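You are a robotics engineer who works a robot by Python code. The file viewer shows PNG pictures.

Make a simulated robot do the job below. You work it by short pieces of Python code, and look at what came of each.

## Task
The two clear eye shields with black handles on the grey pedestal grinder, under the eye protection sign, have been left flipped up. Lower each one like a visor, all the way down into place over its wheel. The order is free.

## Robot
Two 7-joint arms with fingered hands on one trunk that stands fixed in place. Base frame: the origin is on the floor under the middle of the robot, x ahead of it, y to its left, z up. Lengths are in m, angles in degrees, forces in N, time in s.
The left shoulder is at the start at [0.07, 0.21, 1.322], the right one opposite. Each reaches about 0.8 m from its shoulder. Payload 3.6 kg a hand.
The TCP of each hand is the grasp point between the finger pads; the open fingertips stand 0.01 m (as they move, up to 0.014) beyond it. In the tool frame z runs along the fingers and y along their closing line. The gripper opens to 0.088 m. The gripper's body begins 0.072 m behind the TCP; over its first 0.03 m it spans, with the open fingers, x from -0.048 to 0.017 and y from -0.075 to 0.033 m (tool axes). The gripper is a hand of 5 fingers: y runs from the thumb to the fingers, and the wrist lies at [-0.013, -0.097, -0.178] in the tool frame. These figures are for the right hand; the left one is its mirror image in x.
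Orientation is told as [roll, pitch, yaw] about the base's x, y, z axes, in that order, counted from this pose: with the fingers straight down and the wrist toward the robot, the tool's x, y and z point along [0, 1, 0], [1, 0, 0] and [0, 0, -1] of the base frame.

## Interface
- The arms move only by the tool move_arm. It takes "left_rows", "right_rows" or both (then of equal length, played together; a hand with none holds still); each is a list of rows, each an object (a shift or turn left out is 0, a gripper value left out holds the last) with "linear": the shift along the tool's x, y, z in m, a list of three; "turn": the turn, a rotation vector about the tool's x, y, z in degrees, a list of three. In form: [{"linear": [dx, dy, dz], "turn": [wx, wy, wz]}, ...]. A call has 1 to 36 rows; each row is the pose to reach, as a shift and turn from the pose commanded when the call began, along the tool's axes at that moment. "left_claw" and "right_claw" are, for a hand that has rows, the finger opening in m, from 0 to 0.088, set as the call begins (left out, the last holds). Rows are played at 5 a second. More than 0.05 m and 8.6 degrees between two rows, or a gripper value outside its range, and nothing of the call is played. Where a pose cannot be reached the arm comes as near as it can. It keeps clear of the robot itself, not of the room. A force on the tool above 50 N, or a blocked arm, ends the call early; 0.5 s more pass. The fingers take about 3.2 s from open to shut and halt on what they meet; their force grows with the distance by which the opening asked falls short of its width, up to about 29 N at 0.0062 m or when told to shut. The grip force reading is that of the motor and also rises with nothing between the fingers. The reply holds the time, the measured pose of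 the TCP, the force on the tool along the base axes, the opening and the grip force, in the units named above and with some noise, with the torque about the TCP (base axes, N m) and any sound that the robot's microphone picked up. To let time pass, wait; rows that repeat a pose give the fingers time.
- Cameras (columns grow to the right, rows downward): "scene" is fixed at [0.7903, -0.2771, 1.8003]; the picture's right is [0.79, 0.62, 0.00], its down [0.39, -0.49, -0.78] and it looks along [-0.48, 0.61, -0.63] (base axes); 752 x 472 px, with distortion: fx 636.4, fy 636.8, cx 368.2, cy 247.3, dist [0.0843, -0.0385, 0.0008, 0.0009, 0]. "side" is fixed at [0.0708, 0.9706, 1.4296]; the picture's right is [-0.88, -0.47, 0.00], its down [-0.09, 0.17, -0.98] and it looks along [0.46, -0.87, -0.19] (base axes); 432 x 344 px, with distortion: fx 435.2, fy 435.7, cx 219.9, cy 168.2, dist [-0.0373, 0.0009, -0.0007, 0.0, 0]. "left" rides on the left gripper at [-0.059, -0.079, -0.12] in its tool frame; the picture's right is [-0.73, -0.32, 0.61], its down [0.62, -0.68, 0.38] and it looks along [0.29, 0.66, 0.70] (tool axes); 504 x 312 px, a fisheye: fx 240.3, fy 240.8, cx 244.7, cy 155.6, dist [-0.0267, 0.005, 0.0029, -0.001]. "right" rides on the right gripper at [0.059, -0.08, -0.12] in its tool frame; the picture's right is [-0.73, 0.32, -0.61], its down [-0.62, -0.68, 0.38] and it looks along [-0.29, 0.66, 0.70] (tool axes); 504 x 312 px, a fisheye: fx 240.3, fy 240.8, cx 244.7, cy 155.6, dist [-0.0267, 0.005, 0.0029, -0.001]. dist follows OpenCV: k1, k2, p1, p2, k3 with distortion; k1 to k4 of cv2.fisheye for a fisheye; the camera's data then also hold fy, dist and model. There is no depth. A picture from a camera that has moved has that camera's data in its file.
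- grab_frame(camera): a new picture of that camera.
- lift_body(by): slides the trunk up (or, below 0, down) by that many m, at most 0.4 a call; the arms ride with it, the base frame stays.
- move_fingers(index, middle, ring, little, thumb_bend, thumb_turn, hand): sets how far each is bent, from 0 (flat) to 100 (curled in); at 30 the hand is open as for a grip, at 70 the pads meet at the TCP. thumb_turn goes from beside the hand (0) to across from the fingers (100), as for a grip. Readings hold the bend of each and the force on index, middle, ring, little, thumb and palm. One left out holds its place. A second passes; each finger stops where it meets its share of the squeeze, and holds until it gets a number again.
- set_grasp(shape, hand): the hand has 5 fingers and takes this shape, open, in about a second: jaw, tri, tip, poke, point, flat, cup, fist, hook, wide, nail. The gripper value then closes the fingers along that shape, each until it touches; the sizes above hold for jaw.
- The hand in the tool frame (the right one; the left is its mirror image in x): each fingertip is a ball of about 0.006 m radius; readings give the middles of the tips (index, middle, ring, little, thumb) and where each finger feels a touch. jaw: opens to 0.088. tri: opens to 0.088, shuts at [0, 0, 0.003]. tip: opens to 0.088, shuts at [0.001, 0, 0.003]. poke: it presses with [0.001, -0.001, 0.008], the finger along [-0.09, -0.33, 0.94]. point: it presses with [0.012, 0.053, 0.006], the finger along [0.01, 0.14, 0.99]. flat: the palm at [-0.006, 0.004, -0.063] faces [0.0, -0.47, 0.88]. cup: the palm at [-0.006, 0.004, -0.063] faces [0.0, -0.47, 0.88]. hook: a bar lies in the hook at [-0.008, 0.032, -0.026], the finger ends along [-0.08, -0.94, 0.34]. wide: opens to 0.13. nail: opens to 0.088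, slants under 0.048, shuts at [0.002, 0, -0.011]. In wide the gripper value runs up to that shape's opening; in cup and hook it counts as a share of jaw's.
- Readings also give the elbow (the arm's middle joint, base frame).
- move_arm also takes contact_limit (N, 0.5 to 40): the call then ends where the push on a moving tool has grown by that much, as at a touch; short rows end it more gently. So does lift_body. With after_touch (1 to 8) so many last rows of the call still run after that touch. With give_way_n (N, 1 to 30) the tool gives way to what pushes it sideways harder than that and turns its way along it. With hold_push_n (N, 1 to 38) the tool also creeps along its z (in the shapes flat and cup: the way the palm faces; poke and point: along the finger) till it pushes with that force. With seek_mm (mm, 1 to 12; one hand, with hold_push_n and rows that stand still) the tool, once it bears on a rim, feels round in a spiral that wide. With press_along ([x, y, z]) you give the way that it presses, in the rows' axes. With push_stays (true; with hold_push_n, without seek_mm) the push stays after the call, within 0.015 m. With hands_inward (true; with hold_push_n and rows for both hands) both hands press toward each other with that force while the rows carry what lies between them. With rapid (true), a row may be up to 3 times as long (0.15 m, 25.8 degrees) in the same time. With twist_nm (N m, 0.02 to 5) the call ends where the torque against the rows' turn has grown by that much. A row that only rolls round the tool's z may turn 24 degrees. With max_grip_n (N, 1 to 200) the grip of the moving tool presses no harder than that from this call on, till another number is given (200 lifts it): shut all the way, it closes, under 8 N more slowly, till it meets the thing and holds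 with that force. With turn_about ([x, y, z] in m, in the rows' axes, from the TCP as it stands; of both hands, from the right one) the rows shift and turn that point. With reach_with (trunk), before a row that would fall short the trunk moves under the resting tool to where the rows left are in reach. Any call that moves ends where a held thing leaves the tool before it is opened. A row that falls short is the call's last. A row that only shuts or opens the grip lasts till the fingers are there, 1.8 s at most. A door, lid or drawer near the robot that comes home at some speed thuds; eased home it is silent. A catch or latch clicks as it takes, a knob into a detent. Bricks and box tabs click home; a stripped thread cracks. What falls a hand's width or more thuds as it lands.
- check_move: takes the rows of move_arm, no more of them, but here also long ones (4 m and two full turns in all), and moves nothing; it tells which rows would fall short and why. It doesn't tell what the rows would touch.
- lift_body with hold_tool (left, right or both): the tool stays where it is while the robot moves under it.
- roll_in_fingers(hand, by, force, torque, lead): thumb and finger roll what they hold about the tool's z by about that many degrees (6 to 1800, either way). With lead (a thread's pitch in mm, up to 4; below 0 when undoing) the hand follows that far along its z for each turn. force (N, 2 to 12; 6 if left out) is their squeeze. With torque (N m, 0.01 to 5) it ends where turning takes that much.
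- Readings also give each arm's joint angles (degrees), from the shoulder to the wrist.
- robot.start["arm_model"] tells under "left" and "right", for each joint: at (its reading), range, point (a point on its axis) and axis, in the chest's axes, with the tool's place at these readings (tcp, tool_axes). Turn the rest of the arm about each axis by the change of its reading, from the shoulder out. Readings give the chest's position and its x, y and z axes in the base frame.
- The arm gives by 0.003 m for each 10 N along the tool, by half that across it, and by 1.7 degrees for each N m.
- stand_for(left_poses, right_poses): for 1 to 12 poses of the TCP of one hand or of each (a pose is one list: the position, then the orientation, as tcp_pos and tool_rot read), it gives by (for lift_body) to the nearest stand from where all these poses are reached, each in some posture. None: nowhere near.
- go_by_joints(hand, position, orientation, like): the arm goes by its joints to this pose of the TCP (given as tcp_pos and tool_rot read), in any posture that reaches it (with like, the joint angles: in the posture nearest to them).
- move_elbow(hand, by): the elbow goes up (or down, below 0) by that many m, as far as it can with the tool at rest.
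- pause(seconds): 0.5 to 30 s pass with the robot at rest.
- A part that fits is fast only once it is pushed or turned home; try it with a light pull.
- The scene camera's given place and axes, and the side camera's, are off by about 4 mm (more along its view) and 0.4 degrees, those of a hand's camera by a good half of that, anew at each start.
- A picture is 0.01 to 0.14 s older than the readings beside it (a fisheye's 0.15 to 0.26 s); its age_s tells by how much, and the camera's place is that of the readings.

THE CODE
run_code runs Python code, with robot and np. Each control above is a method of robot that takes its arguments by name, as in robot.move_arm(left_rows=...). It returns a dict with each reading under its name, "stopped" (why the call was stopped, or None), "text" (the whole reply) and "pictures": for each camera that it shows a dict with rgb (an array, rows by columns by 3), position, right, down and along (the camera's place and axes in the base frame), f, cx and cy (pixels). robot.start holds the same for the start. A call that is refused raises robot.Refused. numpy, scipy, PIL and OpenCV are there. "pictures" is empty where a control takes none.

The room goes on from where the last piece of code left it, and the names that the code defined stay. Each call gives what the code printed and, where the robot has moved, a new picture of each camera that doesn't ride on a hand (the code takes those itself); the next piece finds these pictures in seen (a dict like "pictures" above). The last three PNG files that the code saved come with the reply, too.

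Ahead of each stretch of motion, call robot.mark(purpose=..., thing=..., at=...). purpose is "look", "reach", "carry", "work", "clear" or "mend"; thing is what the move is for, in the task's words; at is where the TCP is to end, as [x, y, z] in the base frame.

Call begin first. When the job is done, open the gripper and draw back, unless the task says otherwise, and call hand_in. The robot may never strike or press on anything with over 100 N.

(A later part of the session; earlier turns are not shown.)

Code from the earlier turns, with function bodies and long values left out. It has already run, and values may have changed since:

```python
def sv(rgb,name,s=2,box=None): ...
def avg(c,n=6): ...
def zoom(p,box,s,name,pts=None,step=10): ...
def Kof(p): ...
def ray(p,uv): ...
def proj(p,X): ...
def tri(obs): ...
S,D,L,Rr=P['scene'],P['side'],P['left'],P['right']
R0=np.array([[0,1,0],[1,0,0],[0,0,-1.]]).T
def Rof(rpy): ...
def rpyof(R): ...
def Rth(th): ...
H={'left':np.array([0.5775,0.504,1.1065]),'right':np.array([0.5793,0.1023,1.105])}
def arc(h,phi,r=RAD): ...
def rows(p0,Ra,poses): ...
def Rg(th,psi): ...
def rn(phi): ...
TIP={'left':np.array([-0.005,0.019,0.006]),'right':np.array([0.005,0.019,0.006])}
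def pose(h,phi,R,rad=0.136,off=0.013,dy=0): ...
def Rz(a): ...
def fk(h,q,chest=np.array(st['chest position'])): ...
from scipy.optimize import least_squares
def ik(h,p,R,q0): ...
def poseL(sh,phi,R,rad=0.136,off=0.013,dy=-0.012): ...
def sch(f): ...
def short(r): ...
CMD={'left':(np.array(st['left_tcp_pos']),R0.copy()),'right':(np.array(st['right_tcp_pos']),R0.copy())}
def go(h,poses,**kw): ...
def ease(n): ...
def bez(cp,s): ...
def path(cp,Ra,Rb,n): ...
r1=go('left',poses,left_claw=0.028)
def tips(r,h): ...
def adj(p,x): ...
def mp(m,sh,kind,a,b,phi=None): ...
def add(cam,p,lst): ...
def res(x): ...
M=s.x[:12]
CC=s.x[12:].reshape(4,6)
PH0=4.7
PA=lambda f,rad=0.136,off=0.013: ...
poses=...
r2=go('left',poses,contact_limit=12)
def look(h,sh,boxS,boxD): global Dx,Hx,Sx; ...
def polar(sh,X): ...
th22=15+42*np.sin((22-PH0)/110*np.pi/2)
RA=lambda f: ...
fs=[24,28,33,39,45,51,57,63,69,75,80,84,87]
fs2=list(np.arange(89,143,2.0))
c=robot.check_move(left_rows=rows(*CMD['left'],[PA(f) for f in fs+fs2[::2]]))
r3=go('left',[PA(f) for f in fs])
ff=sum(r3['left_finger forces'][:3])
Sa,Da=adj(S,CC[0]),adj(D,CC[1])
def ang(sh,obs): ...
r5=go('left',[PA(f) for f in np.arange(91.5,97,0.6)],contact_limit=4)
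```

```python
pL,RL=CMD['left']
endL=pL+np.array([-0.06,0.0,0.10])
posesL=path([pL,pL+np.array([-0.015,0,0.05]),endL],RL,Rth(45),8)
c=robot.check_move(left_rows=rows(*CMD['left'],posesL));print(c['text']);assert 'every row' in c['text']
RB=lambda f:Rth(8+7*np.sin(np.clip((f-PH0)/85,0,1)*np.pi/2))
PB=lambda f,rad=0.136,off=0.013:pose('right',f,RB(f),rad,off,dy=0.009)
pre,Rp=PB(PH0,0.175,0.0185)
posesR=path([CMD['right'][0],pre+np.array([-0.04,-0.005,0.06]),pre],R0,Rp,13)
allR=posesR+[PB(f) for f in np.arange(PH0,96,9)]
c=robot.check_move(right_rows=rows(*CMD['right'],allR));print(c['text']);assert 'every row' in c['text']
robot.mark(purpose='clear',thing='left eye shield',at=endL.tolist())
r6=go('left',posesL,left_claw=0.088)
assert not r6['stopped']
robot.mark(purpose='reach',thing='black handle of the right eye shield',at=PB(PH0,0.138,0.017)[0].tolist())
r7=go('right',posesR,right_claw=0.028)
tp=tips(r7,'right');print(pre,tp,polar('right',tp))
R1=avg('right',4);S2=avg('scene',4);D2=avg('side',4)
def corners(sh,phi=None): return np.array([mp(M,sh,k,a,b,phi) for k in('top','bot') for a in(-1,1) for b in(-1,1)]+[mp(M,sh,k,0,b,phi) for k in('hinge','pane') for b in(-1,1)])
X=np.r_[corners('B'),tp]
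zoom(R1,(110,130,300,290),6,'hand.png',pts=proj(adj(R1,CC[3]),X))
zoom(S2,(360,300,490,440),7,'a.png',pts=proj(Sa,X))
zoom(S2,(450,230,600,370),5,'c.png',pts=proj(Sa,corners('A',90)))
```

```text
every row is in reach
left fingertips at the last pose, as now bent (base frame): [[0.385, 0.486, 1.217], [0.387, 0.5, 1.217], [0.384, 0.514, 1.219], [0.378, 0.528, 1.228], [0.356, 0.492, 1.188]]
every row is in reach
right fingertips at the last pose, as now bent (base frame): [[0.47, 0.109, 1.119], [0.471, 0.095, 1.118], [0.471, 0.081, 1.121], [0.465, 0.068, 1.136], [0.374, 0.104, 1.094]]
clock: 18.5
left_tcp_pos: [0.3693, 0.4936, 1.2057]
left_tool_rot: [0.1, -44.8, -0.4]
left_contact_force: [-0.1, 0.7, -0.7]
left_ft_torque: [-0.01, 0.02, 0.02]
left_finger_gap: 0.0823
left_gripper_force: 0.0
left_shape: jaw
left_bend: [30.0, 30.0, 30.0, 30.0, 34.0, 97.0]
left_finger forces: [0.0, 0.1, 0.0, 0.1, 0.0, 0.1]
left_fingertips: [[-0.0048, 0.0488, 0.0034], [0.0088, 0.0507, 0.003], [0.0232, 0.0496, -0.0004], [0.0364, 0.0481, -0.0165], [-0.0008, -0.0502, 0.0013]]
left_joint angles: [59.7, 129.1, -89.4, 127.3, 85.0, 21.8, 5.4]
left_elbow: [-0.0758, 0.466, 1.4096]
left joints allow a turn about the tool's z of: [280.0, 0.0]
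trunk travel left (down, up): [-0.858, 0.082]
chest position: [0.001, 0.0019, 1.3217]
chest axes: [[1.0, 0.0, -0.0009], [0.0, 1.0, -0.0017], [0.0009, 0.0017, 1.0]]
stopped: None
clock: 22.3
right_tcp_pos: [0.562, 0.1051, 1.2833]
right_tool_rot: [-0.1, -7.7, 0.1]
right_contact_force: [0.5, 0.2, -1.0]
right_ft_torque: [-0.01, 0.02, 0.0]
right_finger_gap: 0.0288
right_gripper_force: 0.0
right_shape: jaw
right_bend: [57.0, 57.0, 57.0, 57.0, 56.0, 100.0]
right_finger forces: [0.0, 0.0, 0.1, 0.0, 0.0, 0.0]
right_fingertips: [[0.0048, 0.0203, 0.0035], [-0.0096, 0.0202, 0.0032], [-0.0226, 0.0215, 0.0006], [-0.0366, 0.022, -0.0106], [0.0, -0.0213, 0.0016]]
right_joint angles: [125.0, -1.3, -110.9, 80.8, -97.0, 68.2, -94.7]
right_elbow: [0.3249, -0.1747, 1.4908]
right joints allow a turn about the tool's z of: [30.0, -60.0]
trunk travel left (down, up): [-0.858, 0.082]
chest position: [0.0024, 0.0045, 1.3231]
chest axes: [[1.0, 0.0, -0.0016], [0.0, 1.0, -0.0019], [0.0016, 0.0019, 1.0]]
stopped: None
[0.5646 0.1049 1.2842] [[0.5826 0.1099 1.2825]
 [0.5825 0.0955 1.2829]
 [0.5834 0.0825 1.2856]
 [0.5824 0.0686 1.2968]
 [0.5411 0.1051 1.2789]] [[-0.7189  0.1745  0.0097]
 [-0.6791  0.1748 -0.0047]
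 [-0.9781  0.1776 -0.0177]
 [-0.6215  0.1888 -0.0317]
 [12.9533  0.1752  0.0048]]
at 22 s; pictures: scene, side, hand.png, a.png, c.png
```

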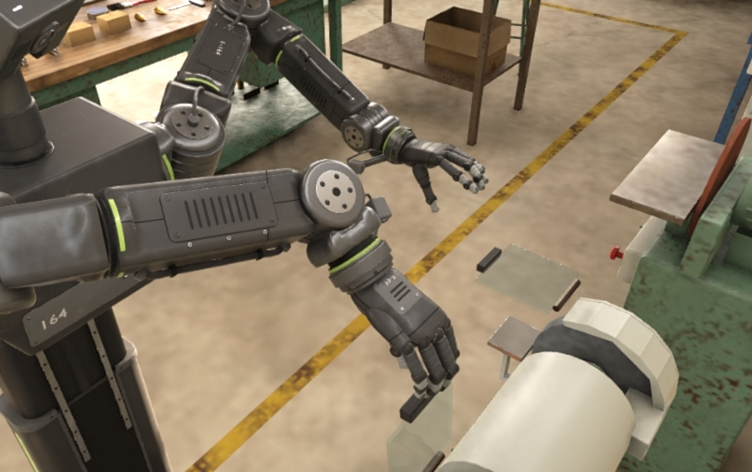

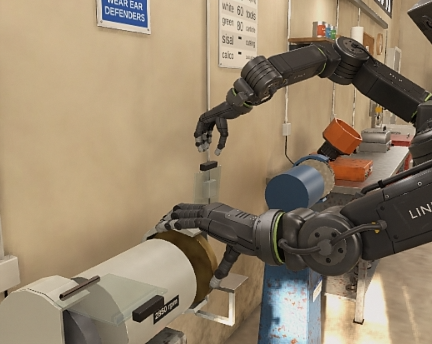

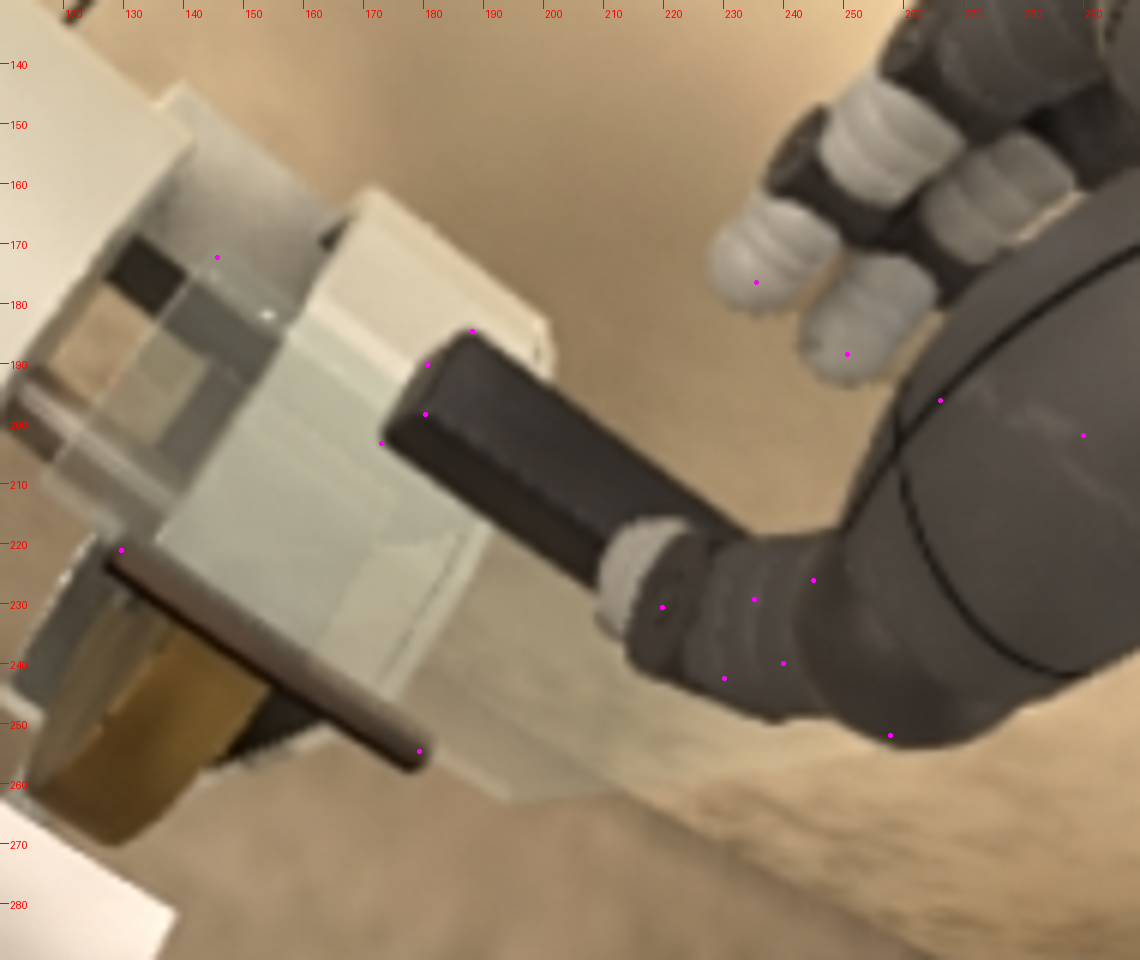

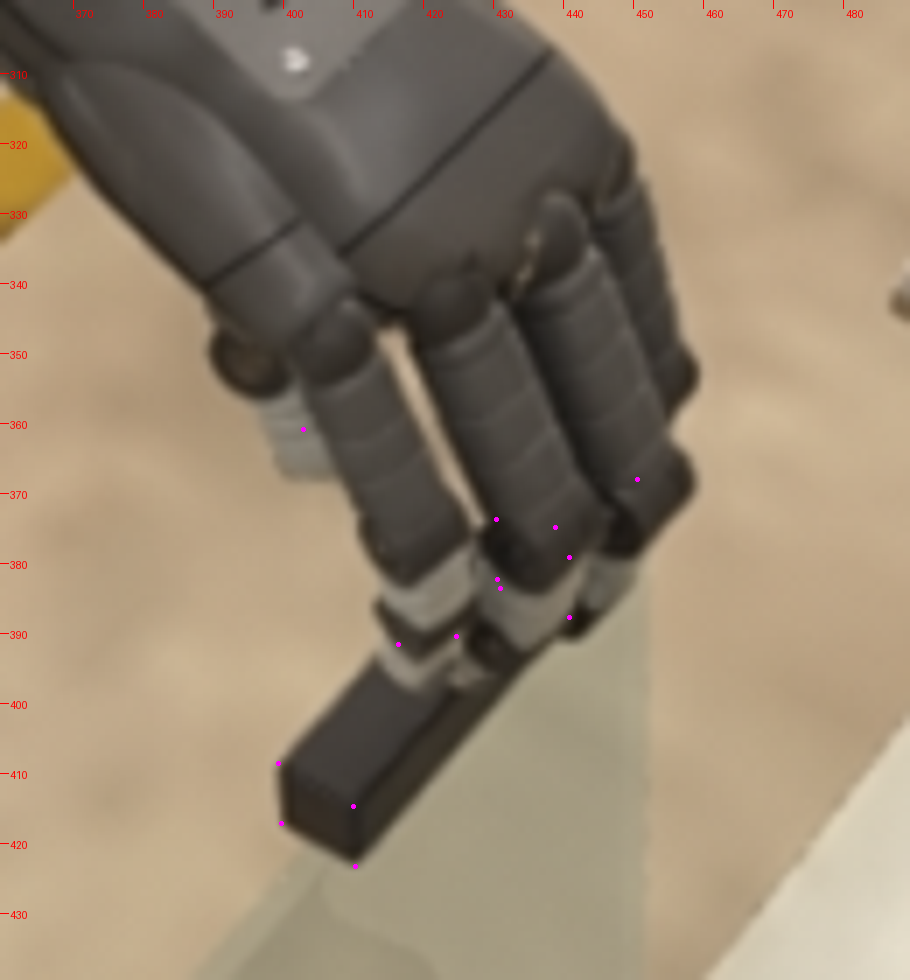

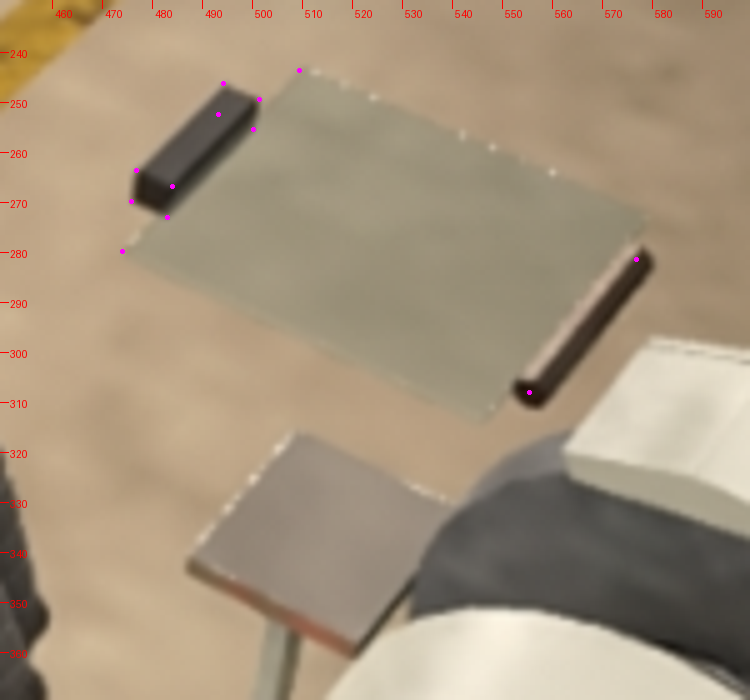

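```python
CMD['right']=(0.6*np.array(r7['right_tcp_pos'])+0.4*CMD['right'][0],CMD['right'][1])
p1=[PB(PH0,0.165,0.0185),PB(PH0,0.155,0.0185),PB(PH0,0.145,0.0185),PB(PH0,0.138,0.017)]+[PB(f) for f in np.linspace(PH0,13,5)]
p2=[PB(f) for f in [15,19,24,30,36,42,48,54,60,66,71,76,80,83,85,86.5]]
p3=[PB(f) for f in np.arange(87.3,96,0.7)]
c=robot.check_move(right_rows=rows(*CMD['right'],p1+p2+p3[::2]));print(c['text']);assert 'every row' in c['text']
robot.mark(purpose='work',thing='right eye shield, by its black handle, down over its wheel',at=PB(90)[0].tolist())
r8=go('right',p1,contact_limit=10)
if not r8['stopped'] and 0.3<sum(r8['right_finger forces'][:3])<5:
    r9=go('right',p2)
    print(polar('right',tips(r9,'right')))
    if not r9['stopped'] and sum(r9['right_finger forces'][:3])<4:
        robot.mark(purpose='work',thing='right eye shield, pressed home on its stop',at=PB(90)[0].tolist())
        r10=go('right',p3,contact_limit=4)
        print(polar('right',tips(r10,'right')))
R2=avg('right',4);S3=avg('scene',4)
X=corners('B',90)
zoom(R2,(80,40,330,270),4,'hand.png',pts=proj(adj(R2,CC[3]),X))
zoom(S3,(290,360,470,472),6,'a.png',pts=proj(Sa,X))
```

```text
every row is in reach
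right fingertips at the last pose, as now bent (base frame): [[0.444, 0.109, 1.108], [0.444, 0.095, 1.108], [0.444, 0.081, 1.111], [0.443, 0.068, 1.121], [0.404, 0.104, 1.099]]
clock: 25.3
right_tcp_pos: [0.5434, 0.1042, 1.2455]
right_tool_rot: [0.2, -8.8, 0.1]
right_contact_force: [1.7, 0.7, 0.4]
right_ft_torque: [0.02, 0.01, 0.01]
right_finger_gap: 0.0285
right_gripper_force: 0.0
right_shape: jaw
right_bend: [57.0, 57.0, 57.0, 57.0, 56.0, 100.0]
right_finger forces: [0.6, 0.6, 0.0, 0.0, 0.1, 0.1]
right_fingertips: [[0.0046, 0.0206, 0.0038], [-0.0096, 0.0202, 0.0032], [-0.0226, 0.0215, 0.0006], [-0.0366, 0.022, -0.0106], [0.0, -0.0213, 0.0016]]
right_touch: [[0.0052, 0.0147, 0.0039], [-0.0083, 0.0152, 0.0033], -, -, -]
right_joint angles: [123.0, -0.2, -111.7, 89.5, -103.7, 68.6, -85.2]
right_elbow: [0.3332, -0.1803, 1.4794]
right joints allow a turn about the tool's z of: [40.0, -60.0]
trunk travel left (down, up): [-0.858, 0.082]
chest position: [0.0028, 0.0023, 1.3221]
chest axes: [[1.0, 0.0, -0.002], [0.0, 1.0, -0.002], [0.002, 0.002, 1.0]]
stopped: None
clock: 29.1
right_tcp_pos: [0.4257, 0.1037, 1.1296]
right_tool_rot: [-0.1, -15.0, 0.0]
right_contact_force: [0.8, 0.3, 1.4]
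right_ft_torque: [-0.02, -0.04, -0.01]
right_finger_gap: 0.029
right_gripper_force: 0.1
right_shape: jaw
right_bend: [57.0, 58.0, 57.0, 57.0, 56.0, 100.0]
right_finger forces: [0.1, 0.9, 0.0, 0.1, 0.0, 0.1]
right_fingertips: [[0.0053, 0.0195, 0.0029], [-0.0096, 0.0202, 0.0032], [-0.0226, 0.0215, 0.0006], [-0.0366, 0.022, -0.0106], [0.0, -0.0213, 0.0016]]
right_touch: [-, [-0.0079, 0.0182, 0.0093], -, -, -]
right_joint angles: [117.3, -8.1, -117.1, 115.1, -122.5, 81.1, -48.3]
right_elbow: [0.341, -0.1413, 1.4486]
right joints allow a turn about the tool's z of: [20.0, -140.0]
trunk travel left (down, up): [-0.858, 0.082]
chest position: [0.0021, 0.003, 1.3214]
chest axes: [[1.0, 0.0, -0.0013], [0.0, 1.0, -0.002], [0.0013, 0.002, 1.0]]
stopped: None
[[80.0237  0.1372  0.0088]
 [80.0039  0.1364 -0.0061]
 [78.7745  0.1364 -0.0191]
 [74.5975  0.1413 -0.0331]
 [85.2695  0.1754  0.0035]]
clock: 31.2
right_tcp_pos: [0.4249, 0.1045, 1.1201]
right_tool_rot: [-0.1, -15.1, 0.0]
right_contact_force: [0.8, -0.2, 2.8]
right_ft_torque: [-0.05, -0.01, -0.01]
right_finger_gap: 0.0284
right_gripper_force: 0.0
right_shape: jaw
right_bend: [58.0, 58.0, 57.0, 57.0, 56.0, 100.0]
right_finger forces: [0.0, 2.6, 0.0, 0.1, 0.0, 0.1]
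right_fingertips: [[0.0053, 0.0195, 0.0029], [-0.0087, 0.019, 0.0041], [-0.0226, 0.0215, 0.0006], [-0.0366, 0.022, -0.0106], [0.0, -0.0213, 0.0016]]
right_touch: [-, [-0.0079, 0.018, 0.0102], -, -, -]
right_joint angles: [116.3, -8.9, -118.0, 114.9, -123.4, 81.3, -47.3]
right_elbow: [0.345, -0.1371, 1.4407]
right joints allow a turn about the tool's z of: [20.0, -140.0]
trunk travel left (down, up): [-0.858, 0.082]
chest position: [0.002, 0.0028, 1.3214]
chest axes: [[1.0, 0.0, -0.0013], [0.0, 1.0, -0.0018], [0.0013, 0.0018, 1.0]]
stopped in row 8 (right hand): the force on the tool changed by as much as was asked; the commanded pose now lies on the row's line, as far along as the tool got
stopped: stopped in row 8 (right hand): the force on the tool changed by as much as was asked; the commanded pose now lies on the row's line, as far along as the tool got
[[83.9941  0.1367  0.0096]
 [84.5292  0.1367 -0.0044]
 [82.7644  0.1357 -0.0183]
 [78.4295  0.1399 -0.0323]
 [88.3909  0.1757  0.0043]]
at 31 s; pictures: scene, side, hand.png, a.png
```

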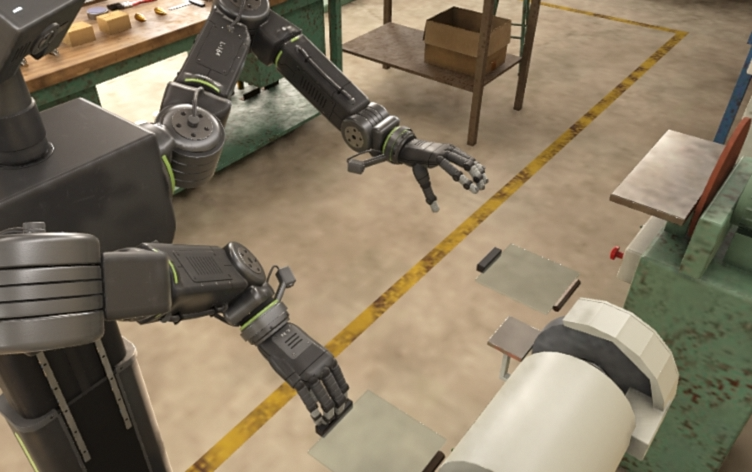

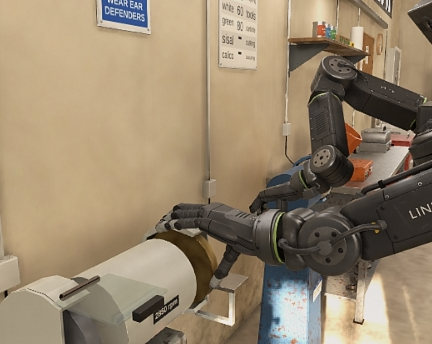

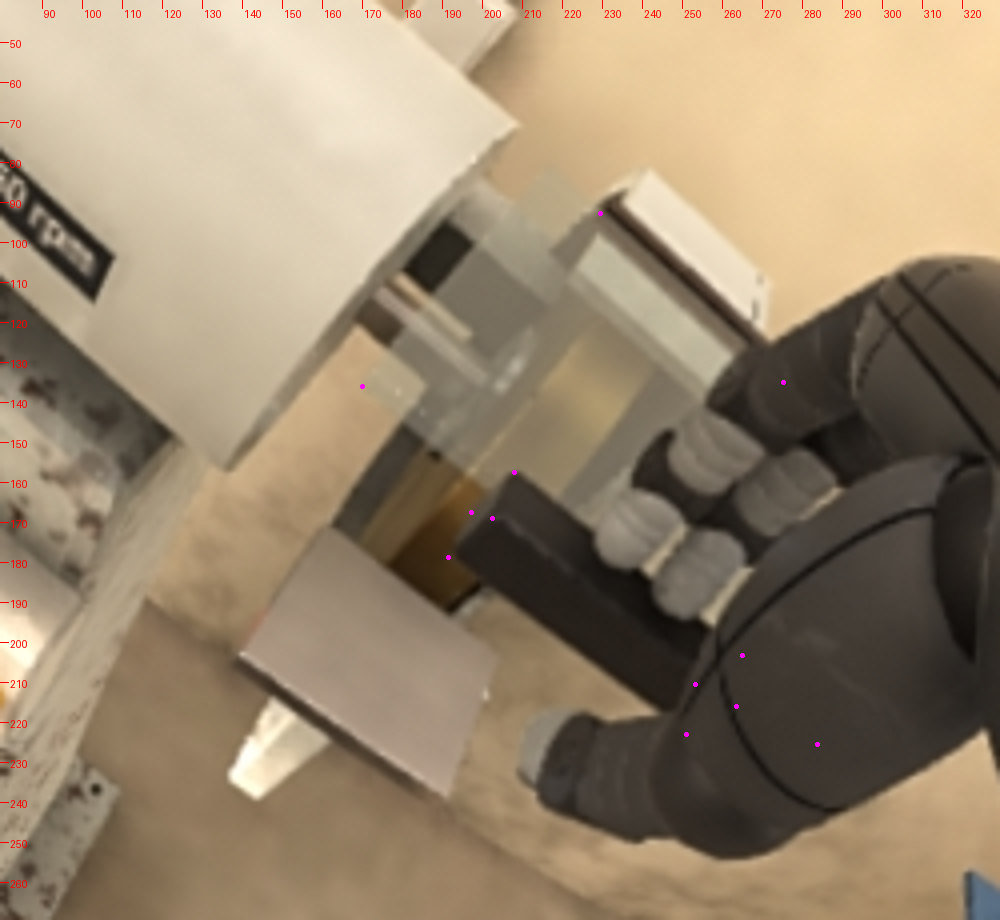

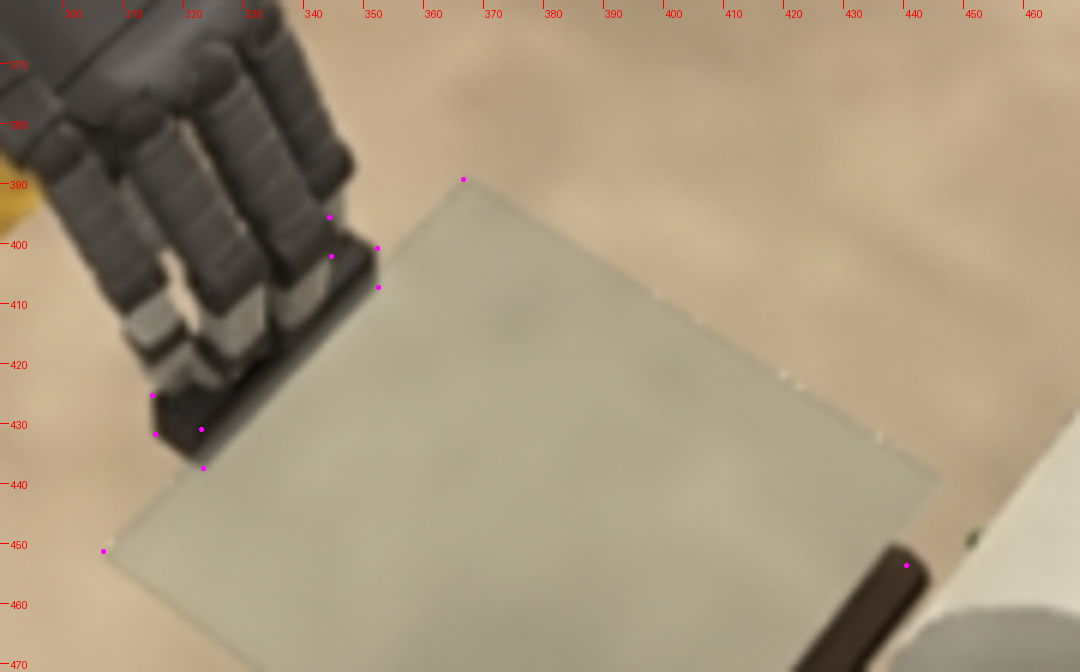

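```python
pR,RR_=CMD['right']
endR=pR+np.array([-0.04,-0.02,0.12])
posesR=path([pR,pR+np.array([0,0,0.06]),endR],RR_,Rth(8),9)
c=robot.check_move(right_rows=rows(*CMD['right'],posesR));print(c['text']);assert 'every row' in c['text']
robot.mark(purpose='clear',thing='right eye shield',at=endR.tolist())
r11=go('right',posesR,right_claw=0.088)
print(r11['left_finger_gap'])
S4=avg('scene',4);R3=avg('right',3);L3=avg('left',3)
X=np.r_[corners('A',90),corners('B',90)]
zoom(S4,(280,220,620,472),4,'a.png',pts=proj(Sa,X),step=50)
sv(np.concatenate([L3['rgb'],R3['rgb']],0),'hand.png',2)
```

```text
every row is in reach
right fingertips at the last pose, as now bent (base frame): [[0.405, 0.088, 1.239], [0.404, 0.074, 1.239], [0.405, 0.06, 1.242], [0.405, 0.047, 1.252], [0.364, 0.083, 1.234]]
clock: 33.5
right_tcp_pos: [0.3841, 0.0827, 1.2399]
right_tool_rot: [0.1, -7.9, 0.2]
right_contact_force: [-1.2, 0.1, 0.1]
right_ft_torque: [0.03, -0.04, -0.04]
right_finger_gap: 0.0817
right_gripper_force: 0.0
right_shape: jaw
right_bend: [33.0, 30.0, 30.0, 32.0, 34.0, 98.0]
right_finger forces: [0.0, 0.1, 0.0, 0.0, 0.0, 0.0]
right_fingertips: [[0.0058, 0.0451, 0.0031], [-0.0091, 0.0499, 0.0029], [-0.0234, 0.0503, 0.0003], [-0.0364, 0.0464, -0.0152], [-0.0001, -0.0493, 0.0009]]
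right_joint angles: [140.4, 0.3, -109.2, 120.5, -95.3, 70.4, -59.7]
right_elbow: [0.274, -0.184, 1.5545]
right joints allow a turn about the tool's z of: [40.0, -80.0]
trunk travel left (down, up): [-0.858, 0.082]
chest position: [0.0015, 0.0011, 1.3208]
chest axes: [[1.0, 0.0, -0.0009], [0.0, 1.0, -0.002], [0.0009, 0.002, 1.0]]
stopped: None
0.0823
at 38 s; pictures: scene, side, a.png, hand.png
```

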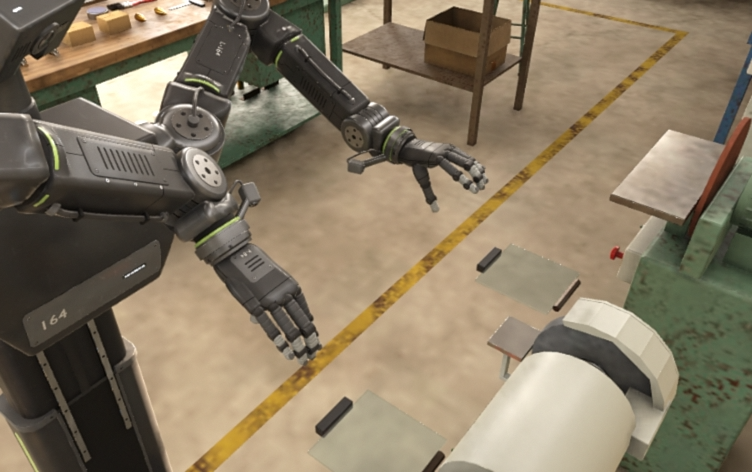

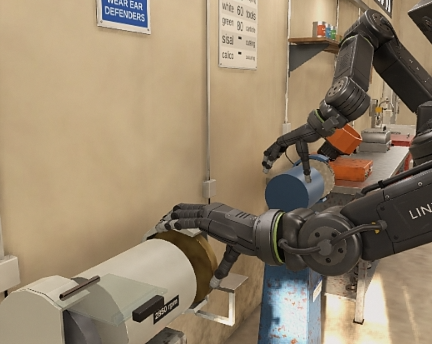

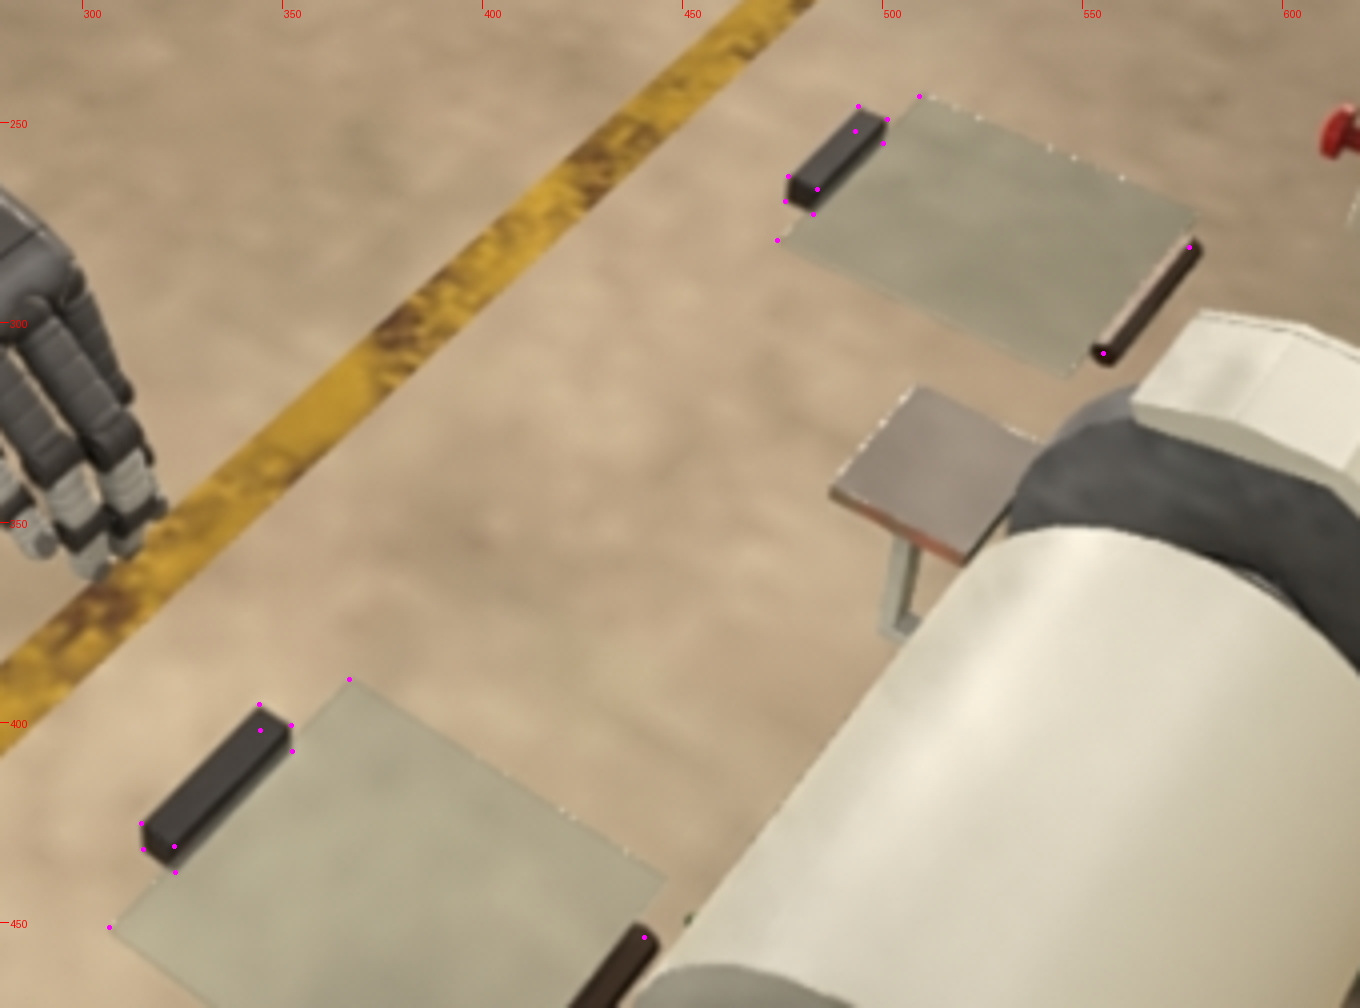

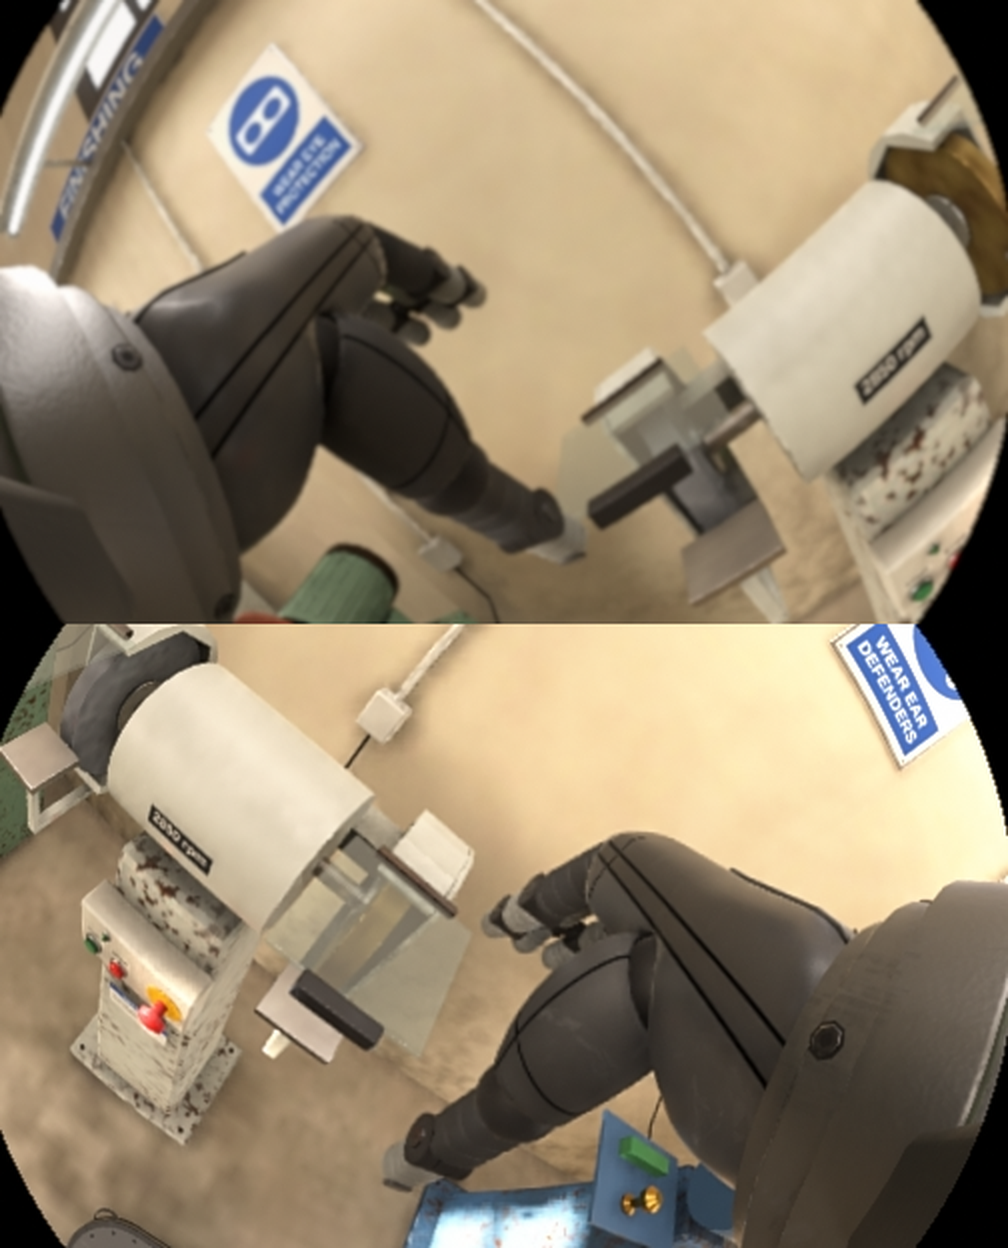

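Request:
hand_in()

```text
Handed in.
```

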